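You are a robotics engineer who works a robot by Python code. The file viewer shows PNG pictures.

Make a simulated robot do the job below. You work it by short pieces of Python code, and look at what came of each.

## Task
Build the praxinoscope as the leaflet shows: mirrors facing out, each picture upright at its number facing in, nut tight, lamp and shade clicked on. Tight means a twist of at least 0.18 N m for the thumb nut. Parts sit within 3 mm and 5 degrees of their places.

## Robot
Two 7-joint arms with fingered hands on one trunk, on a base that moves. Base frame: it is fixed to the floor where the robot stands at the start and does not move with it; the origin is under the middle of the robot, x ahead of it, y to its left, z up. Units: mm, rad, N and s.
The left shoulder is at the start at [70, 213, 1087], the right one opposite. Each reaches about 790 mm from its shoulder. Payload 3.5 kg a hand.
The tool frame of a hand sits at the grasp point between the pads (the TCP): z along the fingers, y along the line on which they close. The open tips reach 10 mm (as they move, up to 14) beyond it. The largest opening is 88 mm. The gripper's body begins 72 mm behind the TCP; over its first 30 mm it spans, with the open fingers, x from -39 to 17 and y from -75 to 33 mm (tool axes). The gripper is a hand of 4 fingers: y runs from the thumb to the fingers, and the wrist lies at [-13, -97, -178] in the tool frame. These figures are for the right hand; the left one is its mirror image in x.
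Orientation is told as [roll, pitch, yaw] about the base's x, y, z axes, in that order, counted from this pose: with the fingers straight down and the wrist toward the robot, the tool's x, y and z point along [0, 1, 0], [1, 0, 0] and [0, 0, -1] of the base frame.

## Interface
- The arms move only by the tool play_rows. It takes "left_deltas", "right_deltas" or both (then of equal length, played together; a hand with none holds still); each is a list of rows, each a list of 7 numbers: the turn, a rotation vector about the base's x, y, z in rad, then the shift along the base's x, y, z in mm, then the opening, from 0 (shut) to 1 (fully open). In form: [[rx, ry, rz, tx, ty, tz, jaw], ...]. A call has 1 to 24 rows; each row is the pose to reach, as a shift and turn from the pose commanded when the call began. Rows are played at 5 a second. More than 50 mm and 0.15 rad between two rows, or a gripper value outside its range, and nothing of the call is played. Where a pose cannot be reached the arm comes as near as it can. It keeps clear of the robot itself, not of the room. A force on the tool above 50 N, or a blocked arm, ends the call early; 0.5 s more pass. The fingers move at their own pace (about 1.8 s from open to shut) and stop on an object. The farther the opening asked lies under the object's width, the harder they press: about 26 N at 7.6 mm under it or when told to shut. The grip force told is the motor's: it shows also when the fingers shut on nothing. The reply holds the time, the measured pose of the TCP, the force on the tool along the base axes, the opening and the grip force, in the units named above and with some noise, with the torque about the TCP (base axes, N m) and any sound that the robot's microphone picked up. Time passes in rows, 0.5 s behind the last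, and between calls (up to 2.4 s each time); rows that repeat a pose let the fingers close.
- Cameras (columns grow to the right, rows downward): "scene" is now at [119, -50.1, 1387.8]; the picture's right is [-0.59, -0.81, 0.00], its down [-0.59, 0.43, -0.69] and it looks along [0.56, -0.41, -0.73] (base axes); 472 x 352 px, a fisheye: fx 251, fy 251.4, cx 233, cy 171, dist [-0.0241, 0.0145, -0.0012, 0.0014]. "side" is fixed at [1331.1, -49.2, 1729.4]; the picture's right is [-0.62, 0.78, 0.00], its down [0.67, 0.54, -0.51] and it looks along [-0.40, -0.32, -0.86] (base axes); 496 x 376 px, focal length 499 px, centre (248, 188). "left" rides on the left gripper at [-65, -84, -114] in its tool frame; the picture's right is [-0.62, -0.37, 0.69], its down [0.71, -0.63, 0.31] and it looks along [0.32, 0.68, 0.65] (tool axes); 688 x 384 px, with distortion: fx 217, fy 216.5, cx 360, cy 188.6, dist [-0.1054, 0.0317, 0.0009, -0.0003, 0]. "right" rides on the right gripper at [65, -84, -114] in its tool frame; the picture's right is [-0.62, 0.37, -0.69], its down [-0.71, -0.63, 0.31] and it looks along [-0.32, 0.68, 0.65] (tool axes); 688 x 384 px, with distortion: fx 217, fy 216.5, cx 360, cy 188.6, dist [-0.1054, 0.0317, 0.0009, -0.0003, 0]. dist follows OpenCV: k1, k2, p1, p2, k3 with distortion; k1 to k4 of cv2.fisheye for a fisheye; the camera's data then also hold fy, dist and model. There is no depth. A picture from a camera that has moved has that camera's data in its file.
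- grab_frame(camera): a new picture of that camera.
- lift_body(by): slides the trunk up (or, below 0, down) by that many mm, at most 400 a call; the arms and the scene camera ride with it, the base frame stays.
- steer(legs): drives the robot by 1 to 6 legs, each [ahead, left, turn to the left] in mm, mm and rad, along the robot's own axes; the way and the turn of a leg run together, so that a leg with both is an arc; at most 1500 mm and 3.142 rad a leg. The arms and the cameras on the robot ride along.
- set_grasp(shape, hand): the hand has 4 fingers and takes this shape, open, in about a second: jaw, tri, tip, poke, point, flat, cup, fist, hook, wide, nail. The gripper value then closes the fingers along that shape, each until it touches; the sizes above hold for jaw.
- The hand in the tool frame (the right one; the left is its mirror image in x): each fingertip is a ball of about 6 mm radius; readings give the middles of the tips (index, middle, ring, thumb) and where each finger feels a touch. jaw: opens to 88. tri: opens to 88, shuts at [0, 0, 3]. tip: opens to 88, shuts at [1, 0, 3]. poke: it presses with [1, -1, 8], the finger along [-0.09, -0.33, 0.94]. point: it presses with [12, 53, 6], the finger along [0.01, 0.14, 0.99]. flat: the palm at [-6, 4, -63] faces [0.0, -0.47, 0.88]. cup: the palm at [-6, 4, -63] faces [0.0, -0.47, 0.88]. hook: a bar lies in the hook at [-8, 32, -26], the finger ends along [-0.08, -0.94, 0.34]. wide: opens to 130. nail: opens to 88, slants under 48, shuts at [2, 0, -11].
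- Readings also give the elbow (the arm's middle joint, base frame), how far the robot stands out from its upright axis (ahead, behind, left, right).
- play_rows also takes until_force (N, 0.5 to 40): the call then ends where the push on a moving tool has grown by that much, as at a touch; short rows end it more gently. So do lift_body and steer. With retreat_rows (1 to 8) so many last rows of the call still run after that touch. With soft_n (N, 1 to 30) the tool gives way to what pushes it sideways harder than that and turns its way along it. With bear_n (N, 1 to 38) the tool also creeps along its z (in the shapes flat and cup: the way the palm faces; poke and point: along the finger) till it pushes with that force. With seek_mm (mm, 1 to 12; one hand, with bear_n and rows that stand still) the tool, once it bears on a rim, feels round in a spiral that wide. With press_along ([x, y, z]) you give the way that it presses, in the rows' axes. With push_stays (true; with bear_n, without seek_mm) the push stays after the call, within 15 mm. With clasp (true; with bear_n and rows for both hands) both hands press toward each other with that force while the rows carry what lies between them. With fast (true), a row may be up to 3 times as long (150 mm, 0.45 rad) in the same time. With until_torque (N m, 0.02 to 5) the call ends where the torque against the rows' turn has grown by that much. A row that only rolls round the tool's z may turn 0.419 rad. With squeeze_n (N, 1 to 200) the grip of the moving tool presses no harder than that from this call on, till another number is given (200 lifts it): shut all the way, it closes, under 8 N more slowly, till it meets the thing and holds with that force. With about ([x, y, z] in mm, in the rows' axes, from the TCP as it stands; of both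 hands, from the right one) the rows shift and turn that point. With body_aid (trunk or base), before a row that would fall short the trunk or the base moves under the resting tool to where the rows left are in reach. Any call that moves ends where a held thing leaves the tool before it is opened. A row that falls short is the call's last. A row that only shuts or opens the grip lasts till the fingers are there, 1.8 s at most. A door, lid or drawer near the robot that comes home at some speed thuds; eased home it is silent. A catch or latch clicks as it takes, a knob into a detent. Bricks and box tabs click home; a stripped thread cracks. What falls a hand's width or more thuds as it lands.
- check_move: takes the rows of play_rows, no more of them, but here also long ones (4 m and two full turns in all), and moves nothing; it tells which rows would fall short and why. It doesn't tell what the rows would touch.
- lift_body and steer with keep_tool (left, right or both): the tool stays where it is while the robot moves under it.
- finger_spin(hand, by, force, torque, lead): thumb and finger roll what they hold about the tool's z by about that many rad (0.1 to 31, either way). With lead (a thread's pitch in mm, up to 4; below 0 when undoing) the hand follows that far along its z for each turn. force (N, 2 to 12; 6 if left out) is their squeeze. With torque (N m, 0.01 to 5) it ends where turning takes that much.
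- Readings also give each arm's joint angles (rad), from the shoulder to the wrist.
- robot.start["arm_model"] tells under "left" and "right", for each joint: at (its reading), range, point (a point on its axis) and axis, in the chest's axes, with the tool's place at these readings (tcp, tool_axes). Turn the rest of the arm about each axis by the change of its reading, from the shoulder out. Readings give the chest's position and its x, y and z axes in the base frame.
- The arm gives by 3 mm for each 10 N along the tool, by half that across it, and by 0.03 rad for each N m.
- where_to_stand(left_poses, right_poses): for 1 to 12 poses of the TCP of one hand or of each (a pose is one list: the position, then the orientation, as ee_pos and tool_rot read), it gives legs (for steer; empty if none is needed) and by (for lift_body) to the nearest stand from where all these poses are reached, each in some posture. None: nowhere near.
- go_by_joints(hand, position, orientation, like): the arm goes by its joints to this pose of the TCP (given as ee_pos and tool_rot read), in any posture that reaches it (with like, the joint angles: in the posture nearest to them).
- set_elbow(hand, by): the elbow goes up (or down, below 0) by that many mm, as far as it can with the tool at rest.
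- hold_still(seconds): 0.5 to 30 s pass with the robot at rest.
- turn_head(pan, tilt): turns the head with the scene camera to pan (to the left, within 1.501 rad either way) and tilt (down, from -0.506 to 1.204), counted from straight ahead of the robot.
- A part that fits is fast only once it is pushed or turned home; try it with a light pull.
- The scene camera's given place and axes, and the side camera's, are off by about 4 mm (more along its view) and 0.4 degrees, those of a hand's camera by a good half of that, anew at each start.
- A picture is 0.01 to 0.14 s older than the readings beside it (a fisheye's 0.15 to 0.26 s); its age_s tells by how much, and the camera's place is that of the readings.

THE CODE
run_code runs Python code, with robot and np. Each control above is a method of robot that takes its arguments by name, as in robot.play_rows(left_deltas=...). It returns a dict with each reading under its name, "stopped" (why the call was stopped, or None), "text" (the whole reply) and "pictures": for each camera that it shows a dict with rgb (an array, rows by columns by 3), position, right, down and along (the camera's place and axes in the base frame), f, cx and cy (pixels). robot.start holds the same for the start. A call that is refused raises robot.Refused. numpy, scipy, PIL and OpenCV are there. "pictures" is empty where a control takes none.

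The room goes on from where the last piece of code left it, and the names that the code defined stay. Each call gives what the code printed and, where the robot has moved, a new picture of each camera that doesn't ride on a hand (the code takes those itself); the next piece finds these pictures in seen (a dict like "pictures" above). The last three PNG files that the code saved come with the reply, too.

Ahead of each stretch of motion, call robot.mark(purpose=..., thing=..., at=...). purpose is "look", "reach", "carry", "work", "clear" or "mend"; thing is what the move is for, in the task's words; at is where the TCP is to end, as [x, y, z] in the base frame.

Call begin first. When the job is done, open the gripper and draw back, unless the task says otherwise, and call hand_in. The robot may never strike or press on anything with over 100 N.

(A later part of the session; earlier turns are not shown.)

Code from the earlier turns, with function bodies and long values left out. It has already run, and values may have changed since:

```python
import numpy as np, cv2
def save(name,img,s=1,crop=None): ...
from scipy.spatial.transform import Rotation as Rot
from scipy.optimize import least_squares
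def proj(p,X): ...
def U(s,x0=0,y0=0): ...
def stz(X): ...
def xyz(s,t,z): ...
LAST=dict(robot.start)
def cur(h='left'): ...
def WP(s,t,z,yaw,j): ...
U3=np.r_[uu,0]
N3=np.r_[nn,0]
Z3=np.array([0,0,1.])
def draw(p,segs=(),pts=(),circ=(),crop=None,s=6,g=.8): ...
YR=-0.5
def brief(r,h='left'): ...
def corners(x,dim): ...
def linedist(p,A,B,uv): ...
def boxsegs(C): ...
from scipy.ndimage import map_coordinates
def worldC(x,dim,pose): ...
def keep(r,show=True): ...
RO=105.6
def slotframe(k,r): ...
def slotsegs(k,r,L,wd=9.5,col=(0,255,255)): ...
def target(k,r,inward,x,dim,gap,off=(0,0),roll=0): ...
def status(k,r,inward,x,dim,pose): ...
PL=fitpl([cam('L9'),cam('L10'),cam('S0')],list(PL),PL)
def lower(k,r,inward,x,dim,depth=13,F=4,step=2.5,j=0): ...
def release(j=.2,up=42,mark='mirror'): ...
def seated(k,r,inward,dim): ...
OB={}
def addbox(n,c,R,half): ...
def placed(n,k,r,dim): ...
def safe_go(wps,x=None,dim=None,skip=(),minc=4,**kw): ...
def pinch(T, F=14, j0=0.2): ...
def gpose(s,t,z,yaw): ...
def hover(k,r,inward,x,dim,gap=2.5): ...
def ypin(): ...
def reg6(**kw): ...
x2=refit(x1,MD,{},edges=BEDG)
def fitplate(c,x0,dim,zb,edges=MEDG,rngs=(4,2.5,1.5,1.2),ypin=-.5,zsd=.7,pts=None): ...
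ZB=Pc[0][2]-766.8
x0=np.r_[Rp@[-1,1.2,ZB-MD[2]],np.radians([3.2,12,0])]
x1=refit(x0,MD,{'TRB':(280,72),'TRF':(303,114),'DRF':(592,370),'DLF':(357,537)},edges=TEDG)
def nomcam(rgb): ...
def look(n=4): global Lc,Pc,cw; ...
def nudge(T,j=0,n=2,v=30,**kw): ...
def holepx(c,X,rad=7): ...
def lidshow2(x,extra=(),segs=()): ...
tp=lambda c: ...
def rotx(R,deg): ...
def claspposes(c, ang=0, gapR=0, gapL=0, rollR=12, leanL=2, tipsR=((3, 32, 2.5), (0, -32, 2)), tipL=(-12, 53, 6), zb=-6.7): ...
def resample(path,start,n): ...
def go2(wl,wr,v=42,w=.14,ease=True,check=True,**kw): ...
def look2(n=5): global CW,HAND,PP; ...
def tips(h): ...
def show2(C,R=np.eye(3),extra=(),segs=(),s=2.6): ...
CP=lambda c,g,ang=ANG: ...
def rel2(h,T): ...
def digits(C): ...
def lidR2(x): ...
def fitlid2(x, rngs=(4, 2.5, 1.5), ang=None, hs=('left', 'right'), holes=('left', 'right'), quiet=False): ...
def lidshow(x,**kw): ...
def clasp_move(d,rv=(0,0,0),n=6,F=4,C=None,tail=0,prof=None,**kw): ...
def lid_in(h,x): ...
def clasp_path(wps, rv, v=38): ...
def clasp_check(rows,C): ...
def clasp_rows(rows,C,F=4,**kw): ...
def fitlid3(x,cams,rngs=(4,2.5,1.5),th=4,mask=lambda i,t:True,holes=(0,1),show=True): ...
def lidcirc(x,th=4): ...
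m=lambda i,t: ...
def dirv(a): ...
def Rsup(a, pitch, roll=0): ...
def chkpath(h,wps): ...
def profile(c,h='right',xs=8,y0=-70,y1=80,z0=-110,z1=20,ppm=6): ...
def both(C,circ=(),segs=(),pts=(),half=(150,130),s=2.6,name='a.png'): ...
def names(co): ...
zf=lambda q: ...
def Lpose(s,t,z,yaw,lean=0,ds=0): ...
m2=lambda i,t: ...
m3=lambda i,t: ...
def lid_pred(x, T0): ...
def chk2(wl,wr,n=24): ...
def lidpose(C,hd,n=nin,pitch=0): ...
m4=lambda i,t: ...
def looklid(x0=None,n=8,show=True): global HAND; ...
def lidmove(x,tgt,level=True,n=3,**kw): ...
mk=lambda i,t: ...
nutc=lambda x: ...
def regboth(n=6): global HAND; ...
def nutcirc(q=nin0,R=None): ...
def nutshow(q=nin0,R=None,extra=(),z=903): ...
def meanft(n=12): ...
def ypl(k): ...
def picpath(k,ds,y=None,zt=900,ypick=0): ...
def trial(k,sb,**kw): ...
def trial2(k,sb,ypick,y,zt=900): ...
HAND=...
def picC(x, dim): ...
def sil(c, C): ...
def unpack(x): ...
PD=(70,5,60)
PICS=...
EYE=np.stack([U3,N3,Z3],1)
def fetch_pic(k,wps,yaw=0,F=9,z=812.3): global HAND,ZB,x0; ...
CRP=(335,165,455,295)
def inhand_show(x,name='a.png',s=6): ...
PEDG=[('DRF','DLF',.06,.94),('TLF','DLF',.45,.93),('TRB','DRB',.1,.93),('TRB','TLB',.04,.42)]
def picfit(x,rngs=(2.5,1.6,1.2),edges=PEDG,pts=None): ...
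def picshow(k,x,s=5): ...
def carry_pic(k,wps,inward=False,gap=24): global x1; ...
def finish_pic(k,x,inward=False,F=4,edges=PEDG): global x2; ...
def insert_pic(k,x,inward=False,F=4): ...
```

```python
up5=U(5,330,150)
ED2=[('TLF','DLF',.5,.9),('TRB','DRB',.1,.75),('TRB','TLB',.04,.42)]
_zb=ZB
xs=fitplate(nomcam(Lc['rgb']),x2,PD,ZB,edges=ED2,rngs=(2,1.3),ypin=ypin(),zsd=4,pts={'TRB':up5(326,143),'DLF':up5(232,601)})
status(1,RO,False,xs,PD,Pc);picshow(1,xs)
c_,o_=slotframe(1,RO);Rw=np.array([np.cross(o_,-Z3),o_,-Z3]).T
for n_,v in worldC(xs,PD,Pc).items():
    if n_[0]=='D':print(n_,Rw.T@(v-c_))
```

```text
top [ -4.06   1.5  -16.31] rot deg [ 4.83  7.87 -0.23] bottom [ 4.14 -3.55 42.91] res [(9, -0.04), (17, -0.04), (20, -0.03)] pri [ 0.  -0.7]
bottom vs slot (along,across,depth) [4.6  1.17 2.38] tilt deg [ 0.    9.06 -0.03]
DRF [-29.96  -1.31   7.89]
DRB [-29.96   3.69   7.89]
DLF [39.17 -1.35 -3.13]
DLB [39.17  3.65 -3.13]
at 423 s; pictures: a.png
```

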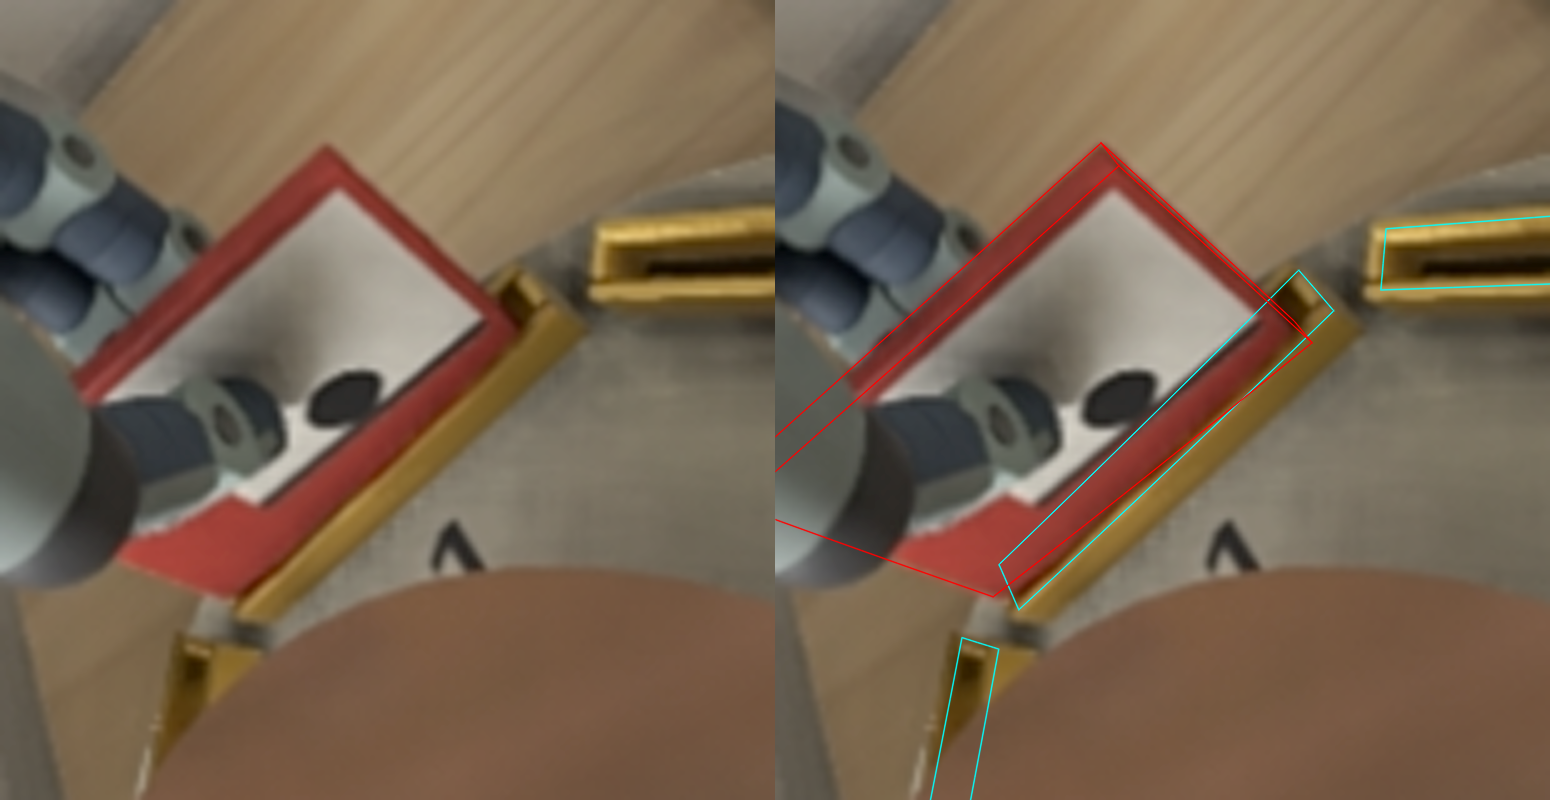

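```python
robot.mark(purpose='mend',thing='picture 1',at=list(map(float,target(1,RO,False,xs,PD,-10)[0])))
T=target(1,RO,False,xs,PD,-0.8,off=(-.8,.3),roll=np.radians(4));r=nudge(T,v=3,w=.03);look();reg6()
xs2=fitplate(nomcam(Lc['rgb']),xs,PD,ZB,edges=ED2,rngs=(1.5,1.2),ypin=ypin(),zsd=4)
status(1,RO,False,xs2,PD,Pc);picshow(1,xs2)
def botc(k,x,inward=False):
    c_,o_=slotframe(k,RO);y_=-o_ if inward else o_;Rw=np.array([np.cross(y_,-Z3),y_,-Z3]).T;C=worldC(x,PD,Pc)
    print('R',Rw.T@((C['DRF']+C['DRB'])/2-c_),'L',Rw.T@((C['DLF']+C['DLB'])/2-c_))
botc(1,xs2)
```

```text
t=423.9 stz=[ 790.67 -272.27  854.5 ] rp=(-71,-89) yaw=2.3 F=[1.2, -0.2, -1.1] T=[0.02, -0.02, 0.01] w=4.9 g=9.0 zc=1145.2
   > left_touch: [[-6.7, 1.7, 2.9], [6.8, 2.7, 1.4], -, [0.7, -1.8, 1.6]]
pose stz=[ 790.73 -272.71  854.48] rp=(-71,-89) yaw=2.3
reg [ 1.39 -0.52 -0.05] [-0.18 -0.36 -0.53] dyaw -0.3 51 med px 0.19 stz=[ 792.18 -273.06  854.43] rp=(-70,-89) yaw=2.2
  platter yaw 1.98
top [ -3.69   1.74 -15.26] rot deg [4.65 7.35 1.08] bottom [ 4.03 -3.04 44.05] res [(9, 0.01), (17, -0.0), (20, 0.01)] pri [-0.1 -0.4]
bottom vs slot (along,across,depth) [0.02 0.9  3.35] tilt deg [-0.47  3.37  0.85]
R [-34.92   0.39   5.41] L [34.95  1.41  1.29]
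at 424 s; pictures: scene, side, a.png
```

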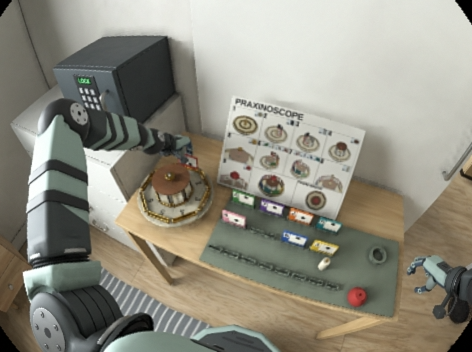

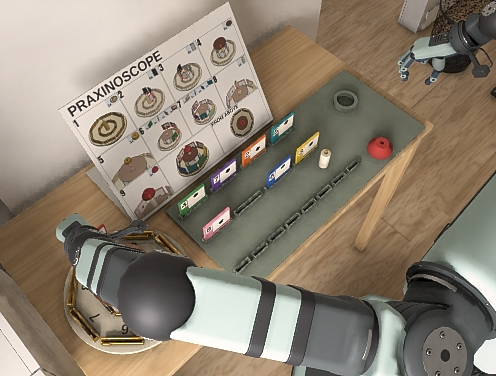

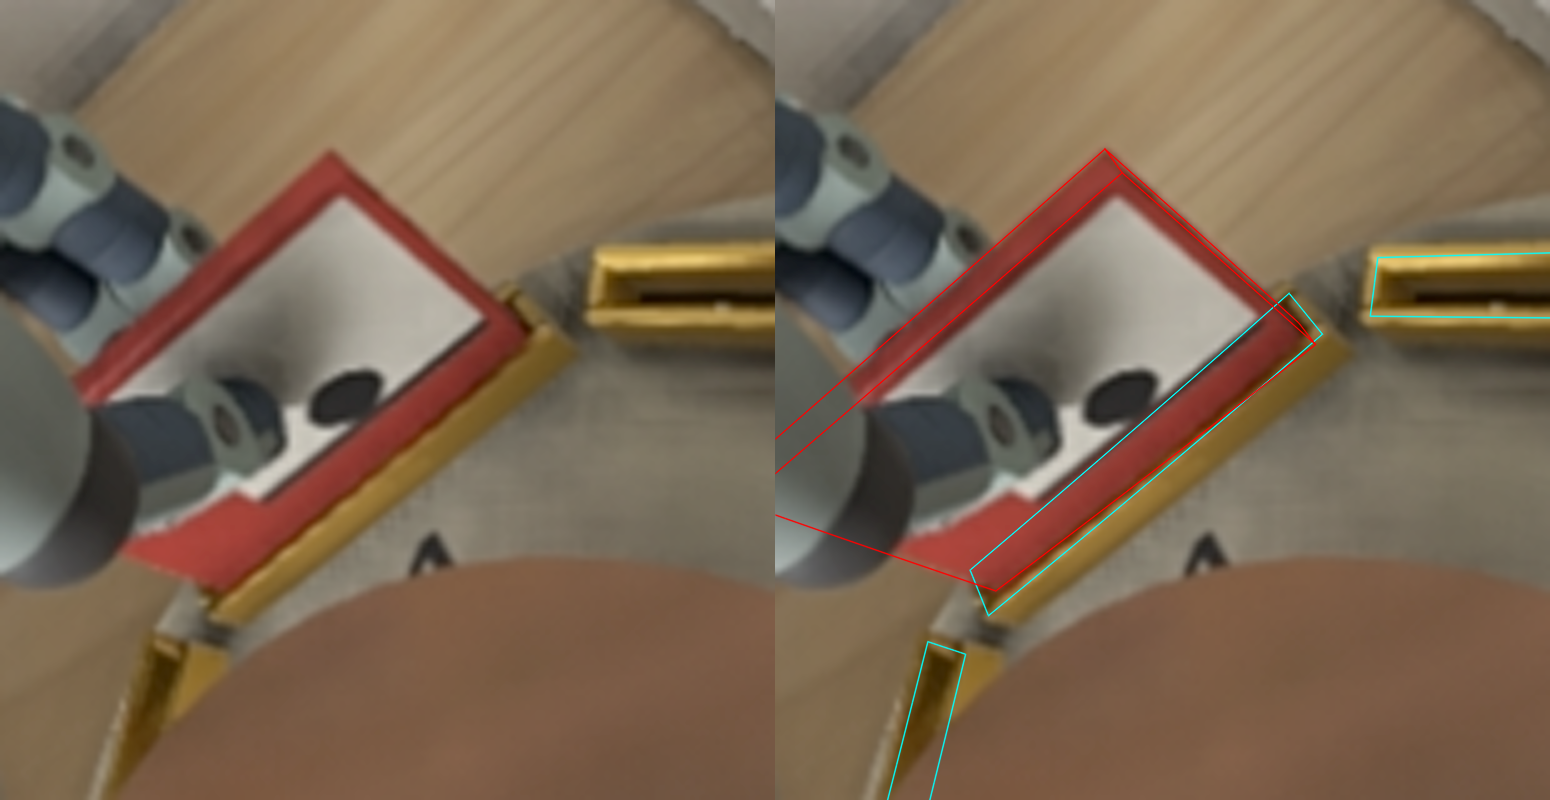

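```python
def sink(k,x,inward=False,off=(0,0),depth=13.5,F=4,nrot=2,step=2.2):
    T=target(k,RO,inward,x,PD,-depth,off=off);dp=T[0]-Pc[0];dr=Rot.from_matrix(T[1]@Pc[1].T).as_rotvec();n=max(nrot,int(np.ceil(-dp[2]/step)))
    rows=[[*map(float,dr*min(1,(i+1)/nrot)),*map(float,dp[:2]*min(1,(i+1)/nrot)),float(dp[2]*(i+1)/n),0.] for i in range(n)]
    r=keep(robot.play_rows(left_deltas=rows,until_force=F),False);brief(r);look();reg6();return status(k,RO,inward,x,PD,Pc)
def letgo(k,inward=False):
    release(mark='picture %d'%k);placed('P%d'%k,k,RO,PD);look();reg6()
    cr=(330,150,490,310);save('a.png',np.hstack([draw(cw,crop=cr,s=4.8),draw(cw,boxsegs(seated(k,RO,inward,PD)),crop=cr,s=4.8)]))
e,a=sink(1,xs2,off=(0,.5))
xs3=fitplate(nomcam(Lc['rgb']),xs2,PD,ZB,edges=ED2,rngs=(1.5,1.2),ypin=ypin(),zsd=4);e,a=status(1,RO,False,xs3,PD,Pc);botc(1,xs3);picshow(1,xs3)
if e[2]>8 and abs(a[1])<2:letgo(1)
```

```text
STOPPED: stopped in row 5 (left hand): the force on the tool changed by as much as was asked; the commanded pose now lies on the row's line, as far along as the tool got
t=425.7 stz=[ 791.55 -272.87  847.9 ] rp=(-126,-77) yaw=3.3 F=[-0.3, -0.7, 2.1] T=[0.01, -0.02, 0.0] w=4.9 g=9.2 zc=1145.2
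   > left_touch: [[-7.1, 2.2, 2.0], [7.1, 3.4, 3.1], -, [-0.1, -2.0, 1.5]]
   > stopped in row 5 (left hand): the force on the tool changed by as much as was asked; the commanded pose now lies on the row's line, as far along as the tool got
pose stz=[ 792.15 -272.62  848.  ] rp=(-126,-77) yaw=3.3
reg [ 1.95 -0.82 -0.02] [-0.25 -0.52 -0.74] dyaw -0.47 50 med px 0.23 stz=[ 794.18 -273.2   847.99] rp=(-125,-77) yaw=3.3
  platter yaw 1.51
bottom vs slot (along,across,depth) [0.46 0.64 9.79] tilt deg [ 0.15  0.22 -0.42]
top [ -3.48   2.31 -15.36] rot deg [5.31 6.5  2.77] bottom [ 3.43 -3.07 44.  ] res [(8, -0.1), (17, -0.0), (20, 0.0)] pri [-0.4 -0.4]
bottom vs slot (along,across,depth) [-0.12  0.61  9.66] tilt deg [ 0.69 -0.57  1.34]
R [-35.11  -0.2    9.31] L [34.87  1.43 10.01]
t=427.9 stz=[ 791.94 -273.53  889.8 ] rp=(-126,-77) yaw=3.4 F=[0.2, 0.0, -0.1] T=[0.03, 0.02, 0.01] w=17.3 g=0.1 zc=1145.2
pose stz=[ 791.79 -273.33  890.45] rp=(-126,-77) yaw=3.4
reg [ 1.82  0.3  -0.21] [-0.   -0.7  -0.66] dyaw -0.13 53 med px 0.21 stz=[ 793.55 -272.81  890.25] rp=(-125,-77) yaw=3.3
  platter yaw 1.38
at 428 s; pictures: scene, side, a.png
```

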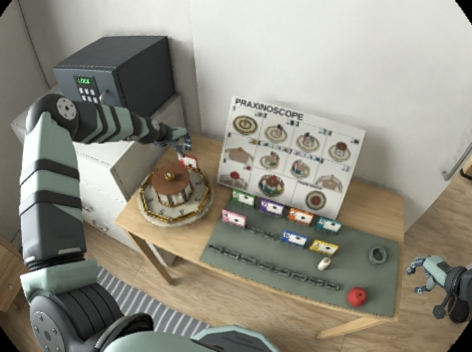

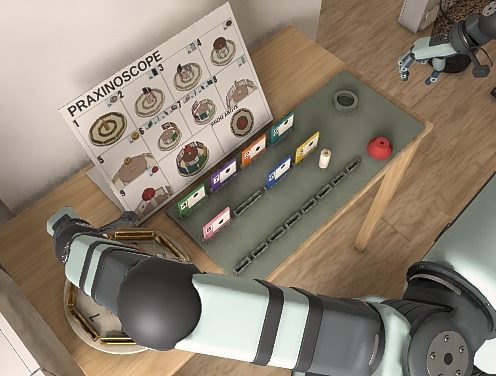

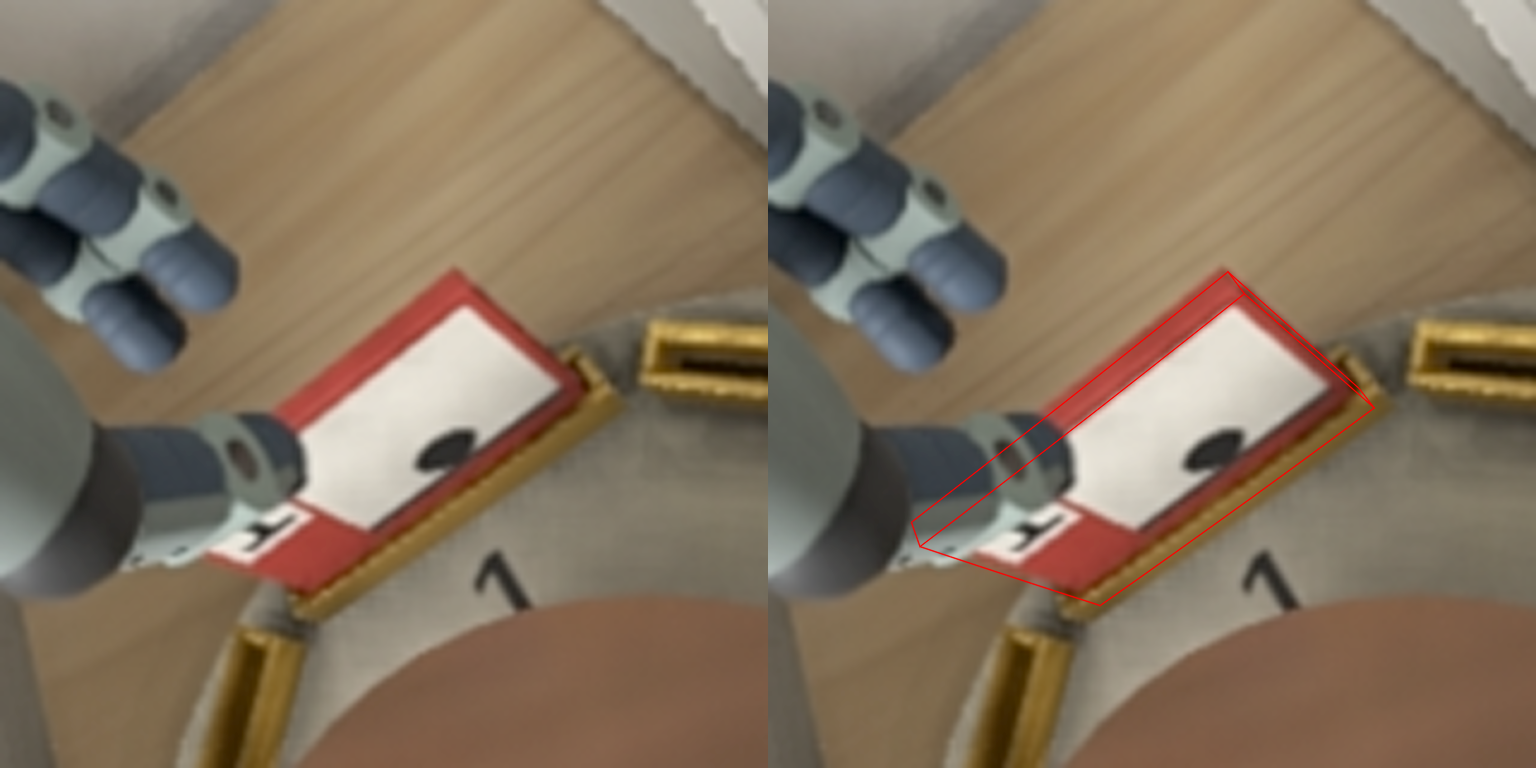

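```python
_fp=fetch_pic
def fetch_pic(k,wps,yaw=0,F=9,z=812.3):
    global x0
    _fp(k,wps,yaw,F,z)
    x0=fitplate(nomcam(Lc['rgb']),x0,PD,ZB,edges=[('TLF','DLF',.45,.75),('TRB','DRB',.1,.75),('TRB','TLB',.04,.42)],rngs=(1.6,1.2),ypin=ypin(),zsd=.5)
    inhand_show(x0,'b.png',s=4)
fetch_pic(2,[WP(700,-255,905,0,.2),WP(450,-228,895,0,.2)])
xpick=x0.copy()
x0=np.r_[x0[0],1.8,x0[2],np.radians([4.5,-.5,1.2])]
carry_pic(2,lambda T:[WP(405,-226,902,-2,0),WP(600,-228,910,-30,0),(T[0]+xyz(-35,-4,20)-xyz(0,0,0),T[1],0.)])
```

```text
clearance [('lid2', 19.2), ('P1', 21.2), ('lid', 28.8), ('M1', 34.3)]
t=431.5 stz=[ 395.83 -224.64  812.  ] rp=(-3,-3) yaw=-0.4 F=[0.6, 0.2, 0.4] T=[0.02, 0.01, 0.02] w=17.3 g=0.0 zc=1144.9
pose stz=[ 395.33 -225.12  812.45] rp=(-4,-3) yaw=-0.4
t=433.2 stz=[ 391.51 -224.76  812.4 ] rp=(4,1) yaw=-0.7 F=[0.0, 0.0, 0.9] T=[0.01, -0.01, -0.02] w=2.3 g=9.1 zc=1144.9
   > left_mean force: [0.36, -0.25, 0.37]
   > left_touch: [[-8.2, -0.1, 4.1], -, -, [0.2, -4.5, 1.8]]
   > right_mean force: [0.08, -0.23, -0.33]
pose stz=[ 391.89 -225.08  811.98] rp=(5,1) yaw=-0.7
[  1.18   0.3  -15.52   0.03   0.     0.  ]
Traceback (most recent call last):
  File "code178", line 7, in <module>
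    fetch_pic(2,[WP(700,-255,905,0,.2),WP(450,-228,895,0,.2)])
    ~~~~~~~~~^^^^^^^^^^^^^^^^^^^^^^^^^^^^^^^^^^^^^^^^^^^^^^^^^
  File "code178", line 5, in fetch_pic
    x0=fitplate(nomcam(Lc['rgb']),x0,PD,ZB,edges=[('TLF','DLF',.45,.75),('TRB','DRB',.1,.75),('TRB','TLB',.04,.42)],rngs=(1.6,1.2),ypin=ypin(),zsd=.5)
                                                                                                                                        ~~~~^^
  File "code47", line 12, in ypin
    t=LAST['left_touch'];return ((t[0][1]+t[1][1])/2+t[3][1])/2
                                          ~~~~^^^
TypeError: 'NoneType' object is not subscriptable
at 433 s; pictures: scene, side
```

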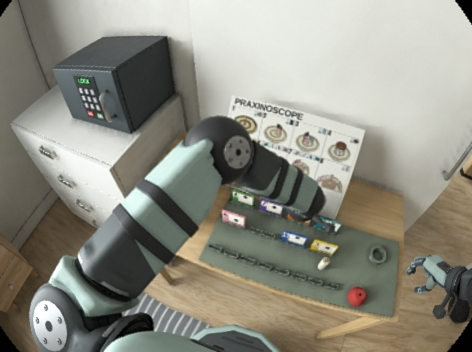

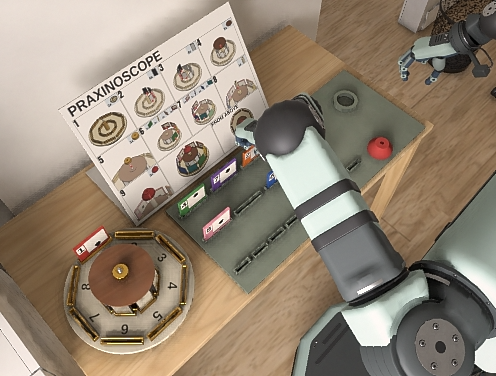

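```python
print(LAST['left_fingertips'],LAST['left_touch'])
def ypin():
    t=LAST['left_touch'];f_=[q[1] for q in t[:2] if q is not None];return (np.mean(f_)+t[3][1])/2
print(ypin())
x0=fitplate(nomcam(Lc['rgb']),x0,PD,ZB,edges=[('TLF','DLF',.45,.75),('TRB','DRB',.1,.75),('TRB','TLB',.04,.42)],rngs=(2.5,1.6,1.2),ypin=ypin(),zsd=.5)
inhand_show(x0)
```

```text
[[-8.2, 5.7, 3.0], [7.6, 6.6, 2.0], [21.2, -6.7, -46.0], [0.0, -9.3, 3.6]] [[-8.2, -0.1, 4.1], None, None, [0.2, -4.5, 1.8]]
-2.3
top [ -0.73  -1.36 -15.65] rot deg [ 1.54 -2.03  1.74] bottom [-2.84 -3.   44.3 ] res [(7, -0.04), (18, 0.05), (19, 0.02)] pri [-0.7 -0.4]
at 433 s; pictures: a.png
```

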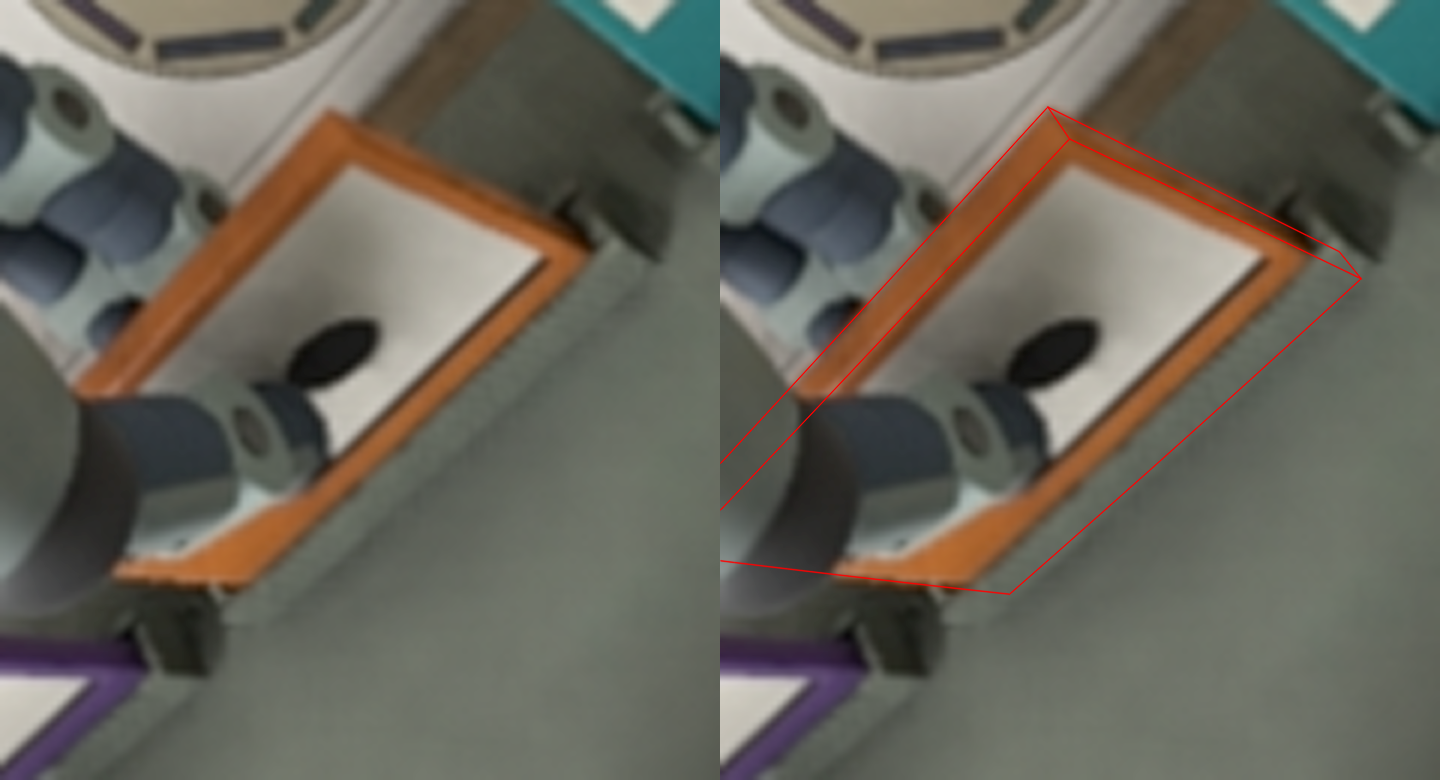

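```python
x0=np.r_[-.5,1.0,-15.5,np.radians([4,-1,1.4])]
carry_pic(2,lambda T:[WP(405,-226,902,-2,0),WP(600,-228,910,-30,0),(T[0]+xyz(-35,-4,20)-xyz(0,0,0),T[1],0.)])
```

```text
clearance [('P1', 15.0), ('p7', 15.0), ('lid', 16.7), ('p5', 18.5)]
t=436.8 stz=[ 718.23 -244.29  881.9 ] rp=(16,-65) yaw=-42.2 F=[-0.5, -0.4, 0.5] T=[-0.01, 0.02, 0.03] w=1.1 g=8.7 zc=1145.2
   > left_touch: [[-7.5, 3.0, 3.0], [7.5, 2.7, 2.9], -, [0.6, -2.3, 2.9]]
pose stz=[ 718.3  -244.24  882.17] rp=(17,-65) yaw=-42.2
reg [ 0.37 -0.13 -0.32] [-0.07 -0.16 -0.12] dyaw -0.44 61 med px 0.15 stz=[ 718.69 -244.33  881.85] rp=(17,-65) yaw=-42.2
  platter yaw 0.94
top [  1.54   1.62 -16.11] rot deg [ 4.45 -2.49  1.2 ] bottom [-1.02 -3.06 43.65] res [(32, 0.09), (12, 0.16), (23, 0.02), (19, 0.01)] pri [ 0.2 -0.7]
bottom vs slot (along,across,depth) [  2.32  -1.36 -24.62] tilt deg [ 0.7  -1.46 -0.64]
at 437 s; pictures: scene, side, a.png
```

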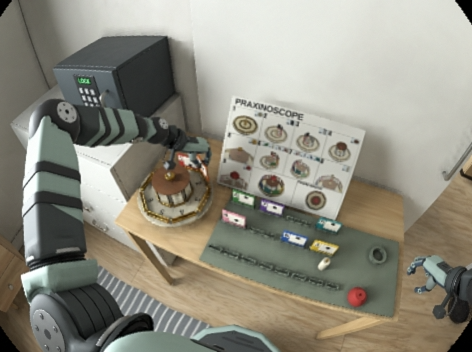

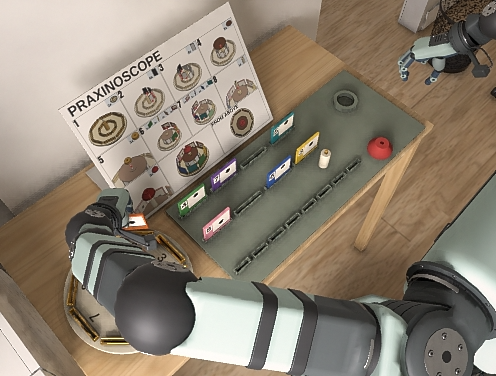

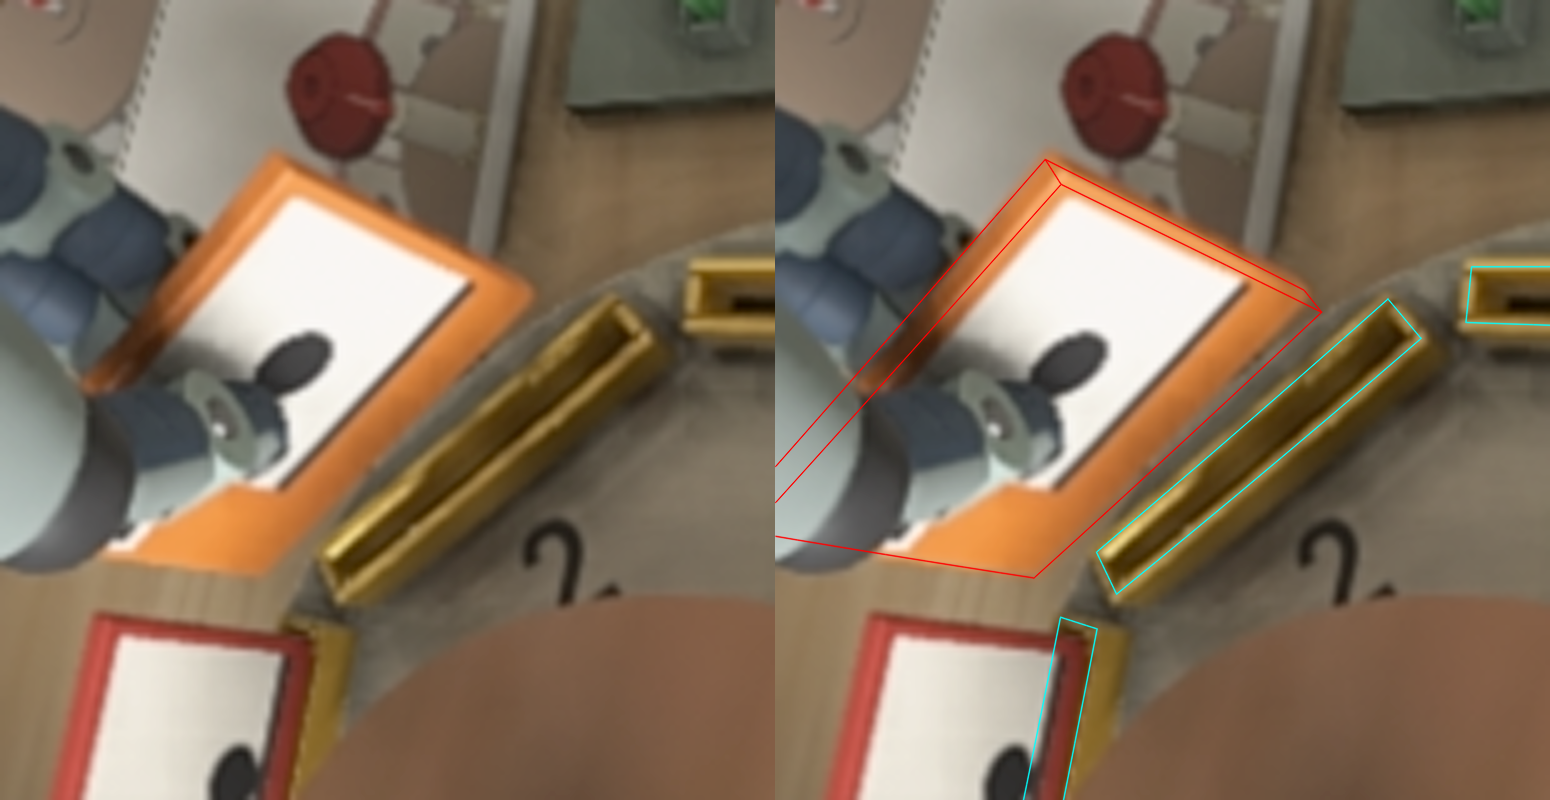

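```python
def colorfit(x,edges=PEDG,rngs=(7,4,2.5)):
    c=nomcam(Lc['rgb']);img=cv2.GaussianBlur(Lc['rgb'].astype(np.float32),(0,0),.6);ch=np.log(img+12);ch-=ch.mean(2,keepdims=True)
    C=corners(x,PD);q=np.array([proj(c,C['TRF']+a*(C['TLF']-C['TRF'])+b*(C['DRF']-C['TRF'])) for a in np.linspace(.15,.85,9) for b in(.82,.86,.9)])
    col=np.median([ch[int(round(v)),int(round(u))] for u,v in q],0);D=np.linalg.norm(ch-col,axis=2);M=np.exp(-(D/(.33*np.linalg.norm(col)+.04))**2)
    x=np.array(x,float)
    def pri(x):
        R=Rot.from_rotvec(x[3:6]).as_matrix();bot=x[:3]+R[:,2]*PD[2]
        return [((np.array([0,ypin(),3])-x[:3])@R[:,1])/.7,(bot[2]-ZB)/1.2,(x[3]-.07)/.1,x[4]/.08,x[5]/.08]
    for rng in rngs:
        C=corners(x,PD);cen=proj(c,np.mean(list(C.values()),0));E=[]
        for a,b,f0,f1 in edges:
            pts=[]
            for f in np.linspace(f0,f1,14):
                P=C[a]+f*(C[b]-C[a]);u=proj(c,P);d=proj(c,P+.01*(C[b]-C[a]))-u;nr=np.array([-d[1],d[0]])/np.linalg.norm(d);nr*=np.sign(nr@(u-cen))
                o=np.arange(-rng-1,rng+1.01,.25);qq=u+o[:,None]*nr;pr=map_coordinates(M,[qq[:,1],qq[:,0]],order=1);g=pr[:-6]-pr[6:];i=g.argmax()
                if g[i]>.2:pts.append(u+nr*(o[i+3]+.3))
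            if len(pts)>2:E.append((a,b,np.array(pts)))
        def f(x):
            C=corners(x,PD);r=np.concatenate([linedist(c,C[a],C[b],e) for a,b,e in E])/.7;return np.r_[np.sign(r)*np.sqrt(np.log1p(r*r))*.6,pri(x)]
        x=least_squares(f,x,x_scale=[1,1,1,.02,.02,.02]).x
    print('colour',x[:3],np.degrees(x[3:]),[len(e) for _,_,e in E]);return x
_pf=picfit
def picfit(x,rngs=None,edges=PEDG,pts=None):
    if rngs is None:x=colorfit(x,edges);rngs=(1.3,1.1)
    return _pf(x,rngs=rngs,edges=edges,pts=pts)
x1=picfit(x0);status(2,RO,False,x1,PD,Pc);picshow(2,x1)
xm=_pf(x0,rngs=(1.2,1.1),pts={'TRB':up5(277,150),'DRF':up5(536,295),'DLF':up5(265,578)})
```

```text
colour [  0.47   0.91 -15.51] [ 1.92 -1.52 -1.79] [14, 13, 14, 14]
top [  2.27   1.56 -15.08] rot deg [ 2.36 -2.65 -1.37] bottom [-0.53 -0.88 44.81] res [(34, -0.06), (12, -0.12), (22, 0.09), (19, 0.02)] pri [-0.8  0.3]
bottom vs slot (along,across,depth) [  2.9    0.88 -23.62] tilt deg [-1.42 -1.67 -3.18]
top [  2.19   1.5  -15.08] rot deg [ 2.32 -2.68 -1.44] bottom [-0.64 -0.89 44.81] res [(34, -0.02), (12, -0.11), (22, 0.1), (19, 0.01)] pri [-0.8  0.3]
at 437 s; pictures: a.png
```

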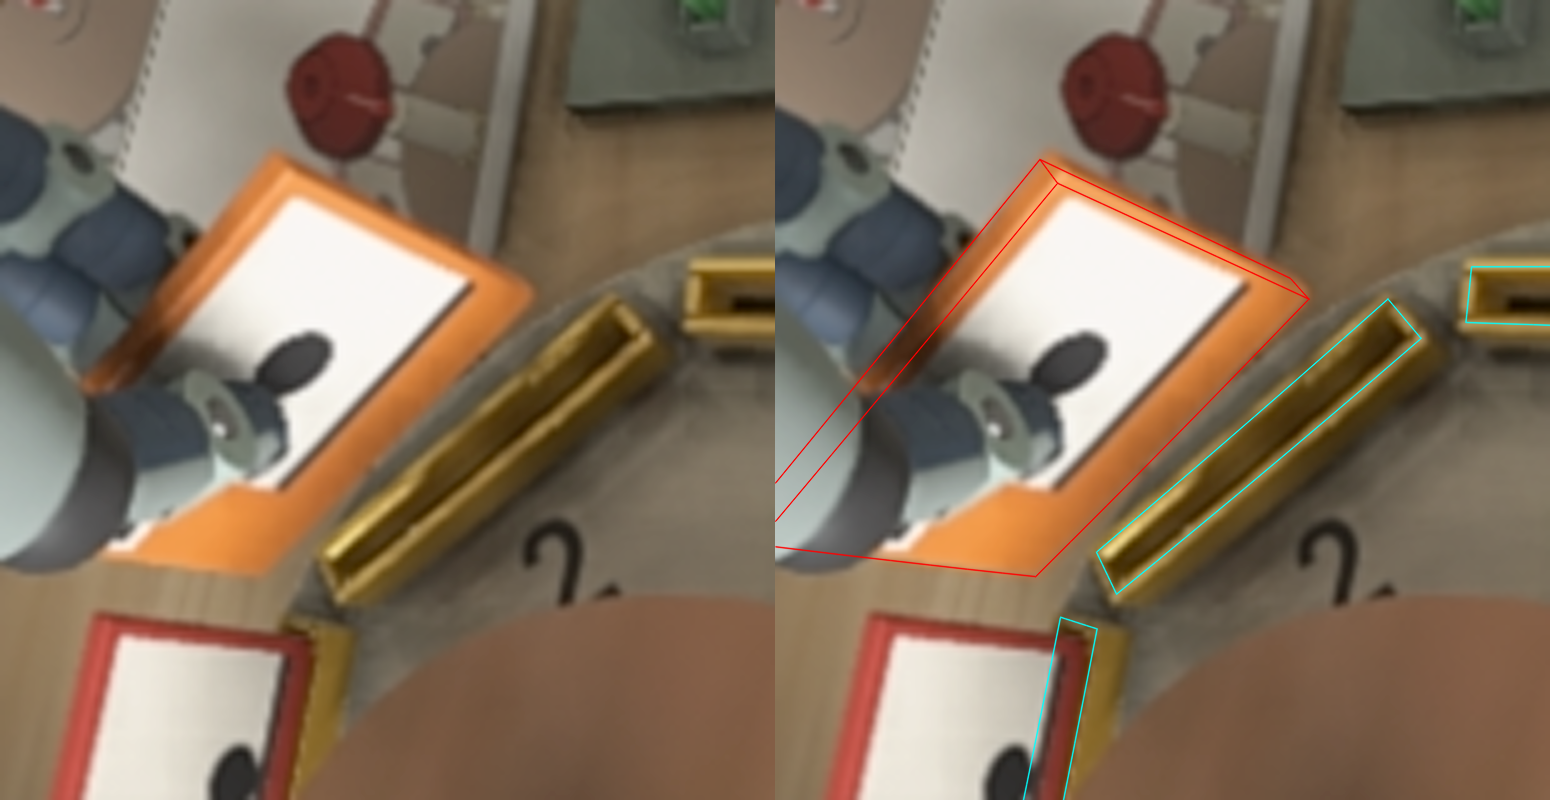

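```python
def halffit(x,edges=PEDG,its=3):
    c=nomcam(Lc['rgb']);img=Lc['rgb'].astype(np.float32);x=np.array(x,float)
    def pri(x):
        R=Rot.from_rotvec(x[3:6]).as_matrix();bot=x[:3]+R[:,2]*PD[2]
        return [((np.array([0,ypin(),3])-x[:3])@R[:,1])/.6,(bot[2]-ZB)/ZSD,(x[3]-.06)/.1,x[4]/.08,x[5]/.06]
    for it in range(its):
        C=corners(x,PD);cen=proj(c,np.mean(list(C.values()),0));E=[]
        for a,b,f0,f1 in edges:
            pts=[]
            for f in np.linspace(f0,f1,18):
                P=C[a]+f*(C[b]-C[a]);u=proj(c,P);d=proj(c,P+.01*(C[b]-C[a]))-u;d/=np.linalg.norm(d);nr=np.array([-d[1],d[0]]);nr*=np.sign(nr@(u-cen))
                o=np.arange(-1.6,1.61,.1);pr=sum(np.stack([map_coordinates(img[...,k],[(u+o[:,None]*nr+j*d)[:,1],(u+o[:,None]*nr+j*d)[:,0]],order=1) for k in range(3)],1) for j in(-1,0,1))/3
                v=pr[0]-pr[-1]
                if np.linalg.norm(v)<25:continue
                w=(pr-pr[-1])@v/(v@v);pts.append(u+nr*(o[0]+np.clip(w,0,1)[1:-1].sum()*.1+.05))
            if len(pts)>2:E.append((a,b,np.array(pts)))
        def f(x):
            C=corners(x,PD);r=np.concatenate([linedist(c,C[a],C[b],e) for a,b,e in E])/.35;return np.r_[np.sign(r)*np.sqrt(np.log1p(r*r))*.5,pri(x)]
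        x=least_squares(f,x,x_scale=[1,1,1,.02,.02,.02]).x
    C=corners(x,PD);R=Rot.from_rotvec(x[3:6]).as_matrix()
    print('top',x[:3],'rot',np.degrees(x[3:]),'bottom',x[:3]+R[:,2]*PD[2],[(len(e),round(float(np.median(linedist(c,C[a],C[b],e))),2)) for a,b,e in E],'pri',np.round(pri(x)[:2],1));return x
ZSD=1.2
def picfit(x,edges=PEDG,coarse=True):
    return halffit(colorfit(x,edges) if coarse else x,edges)
x1=picfit(x0);status(2,RO,False,x1,PD,Pc);picshow(2,x1)
```

```text
colour [  0.47   0.91 -15.51] [ 1.92 -1.52 -1.79] [14, 13, 14, 14]
top [  1.69   1.26 -15.49] rot [ 2.25 -2.35 -1.3 ] bottom [-0.8  -1.07 44.41] [(18, -0.03), (18, -0.02), (18, 0.03), (18, 0.0)] pri [-0.5 -0.1]
bottom vs slot (along,across,depth) [  2.62   0.67 -23.99] tilt deg [-1.52 -1.37 -3.12]
at 437 s; pictures: a.png
```

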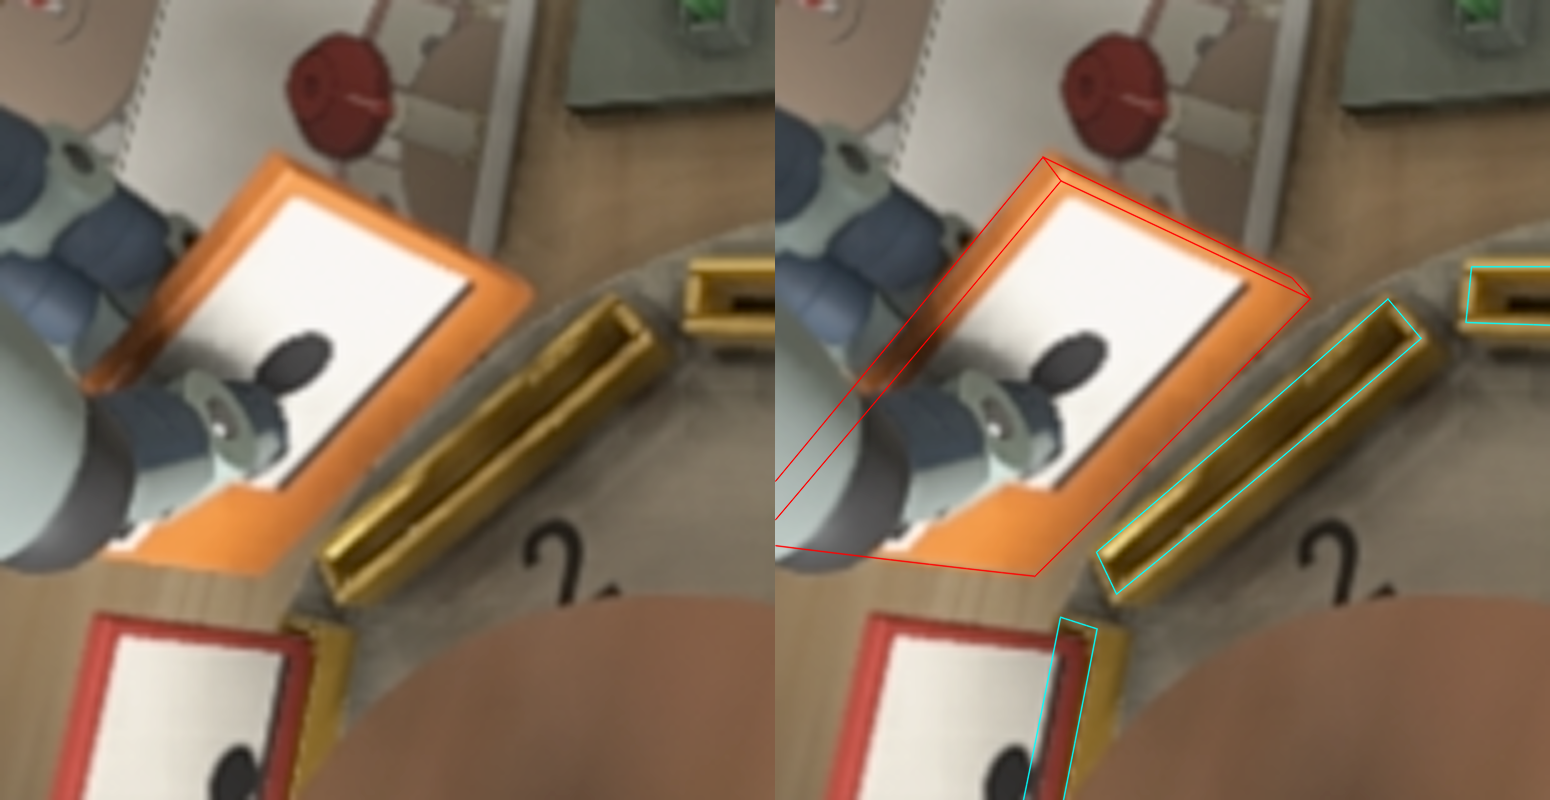

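```python
def picfit(x,edges=PEDG,coarse=True):
    a=colorfit(x,edges,rngs=(7,4,2.5) if coarse else(3,2.5));b=halffit(a,edges);return (a+b)/2
def put_pic(k,x,inward=False,edges=PEDG):
    global x2
    x2=x
    for i,gap in enumerate((7,2.2,1.2)):
        T=target(k,RO,inward,x2,PD,gap)
        if i>0:
            dp=T[0]-Pc[0];dp[:2]*=.6;T=(Pc[0]+dp,T[1])
        nudge(T,v=9);look(5);reg6()
        if i==0:
            xn=picfit(x,edges,False);e1,a1=status(k,RO,inward,x,PD,Pc);e2,a2=status(k,RO,inward,xn,PD,Pc)
            if np.abs(e1-e2)[:2].max()>.8 or np.abs(a1-a2).max()>1.6:x2=xn;picshow(k,xn);print('PAUSED');return
            x2=(x+xn)/2
        e,a=status(k,RO,inward,x2,PD,Pc)
        if i>0 and abs(e[0])<.95 and abs(e[1])+.6*abs(a[2])<1.1:break
    else:
        picshow(k,x2);print('NOT CENTRED');return
    return drop_pic(k,x2,inward,e)
def drop_pic(k,x,inward,e,F=3.5):
    n=int(np.ceil((13.5-e[2])/2.2));rows=[[0,0,0,0,0,-2.2*(i+1),0.] for i in range(n)]
    r=keep(robot.play_rows(left_deltas=rows,until_force=F),False);brief(r);look(5);reg6();e,a=status(k,RO,inward,x,PD,Pc)
    if e[2]>8.5:
        xs=halffit(x,ED2);
        if abs(np.degrees(xs[4]-x[4]))<2.5:letgo(k,inward);return True
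    picshow(k,x);print('NOT RELEASED');return False
x1=picfit(x0);put_pic(2,x1)
```

```text
colour [  0.47   0.91 -15.51] [ 1.92 -1.52 -1.79] [14, 13, 14, 14]
top [  1.69   1.26 -15.49] rot [ 2.25 -2.35 -1.3 ] bottom [-0.8  -1.07 44.41] [(18, -0.03), (18, -0.02), (18, 0.03), (18, 0.0)] pri [-0.5 -0.1]
t=437.8 stz=[ 714.11 -242.78  864.6 ] rp=(27,-42) yaw=-45.7 F=[-0.6, -0.9, -0.1] T=[-0.01, 0.0, -0.03] w=1.1 g=8.6 zc=1145.2
   > left_touch: [[-6.7, 2.9, 2.8], [8.5, 1.7, 2.7], -, [0.1, -3.6, 1.9]]
pose stz=[ 714.38 -242.89  864.89] rp=(26,-43) yaw=-45.7
reg [ 0.71 -0.29 -0.66] [-0.16 -0.17 -0.25] dyaw 0.2 50 med px 0.15 stz=[ 715.12 -243.09  864.24] rp=(26,-43) yaw=-45.7
  platter yaw 1.13
colour [  0.23   0.61 -15.99] [ 2.77 -2.13 -1.85] [9, 14, 14, 14]
top [  1.07   0.64 -16.16] rot [ 2.18 -2.47 -1.29] bottom [-1.54 -1.61 43.74] [(16, -0.05), (18, -0.04), (18, 0.02), (18, 0.0)] pri [-1.  -0.6]
bottom vs slot (along,across,depth) [-1.04  1.29 -6.33] tilt deg [-0.4  -0.47  0.24]
bottom vs slot (along,across,depth) [-1.85  0.38 -6.88] tilt deg [-0.01 -0.83  0.22]
PAUSED
at 438 s; pictures: scene, side, a.png
```

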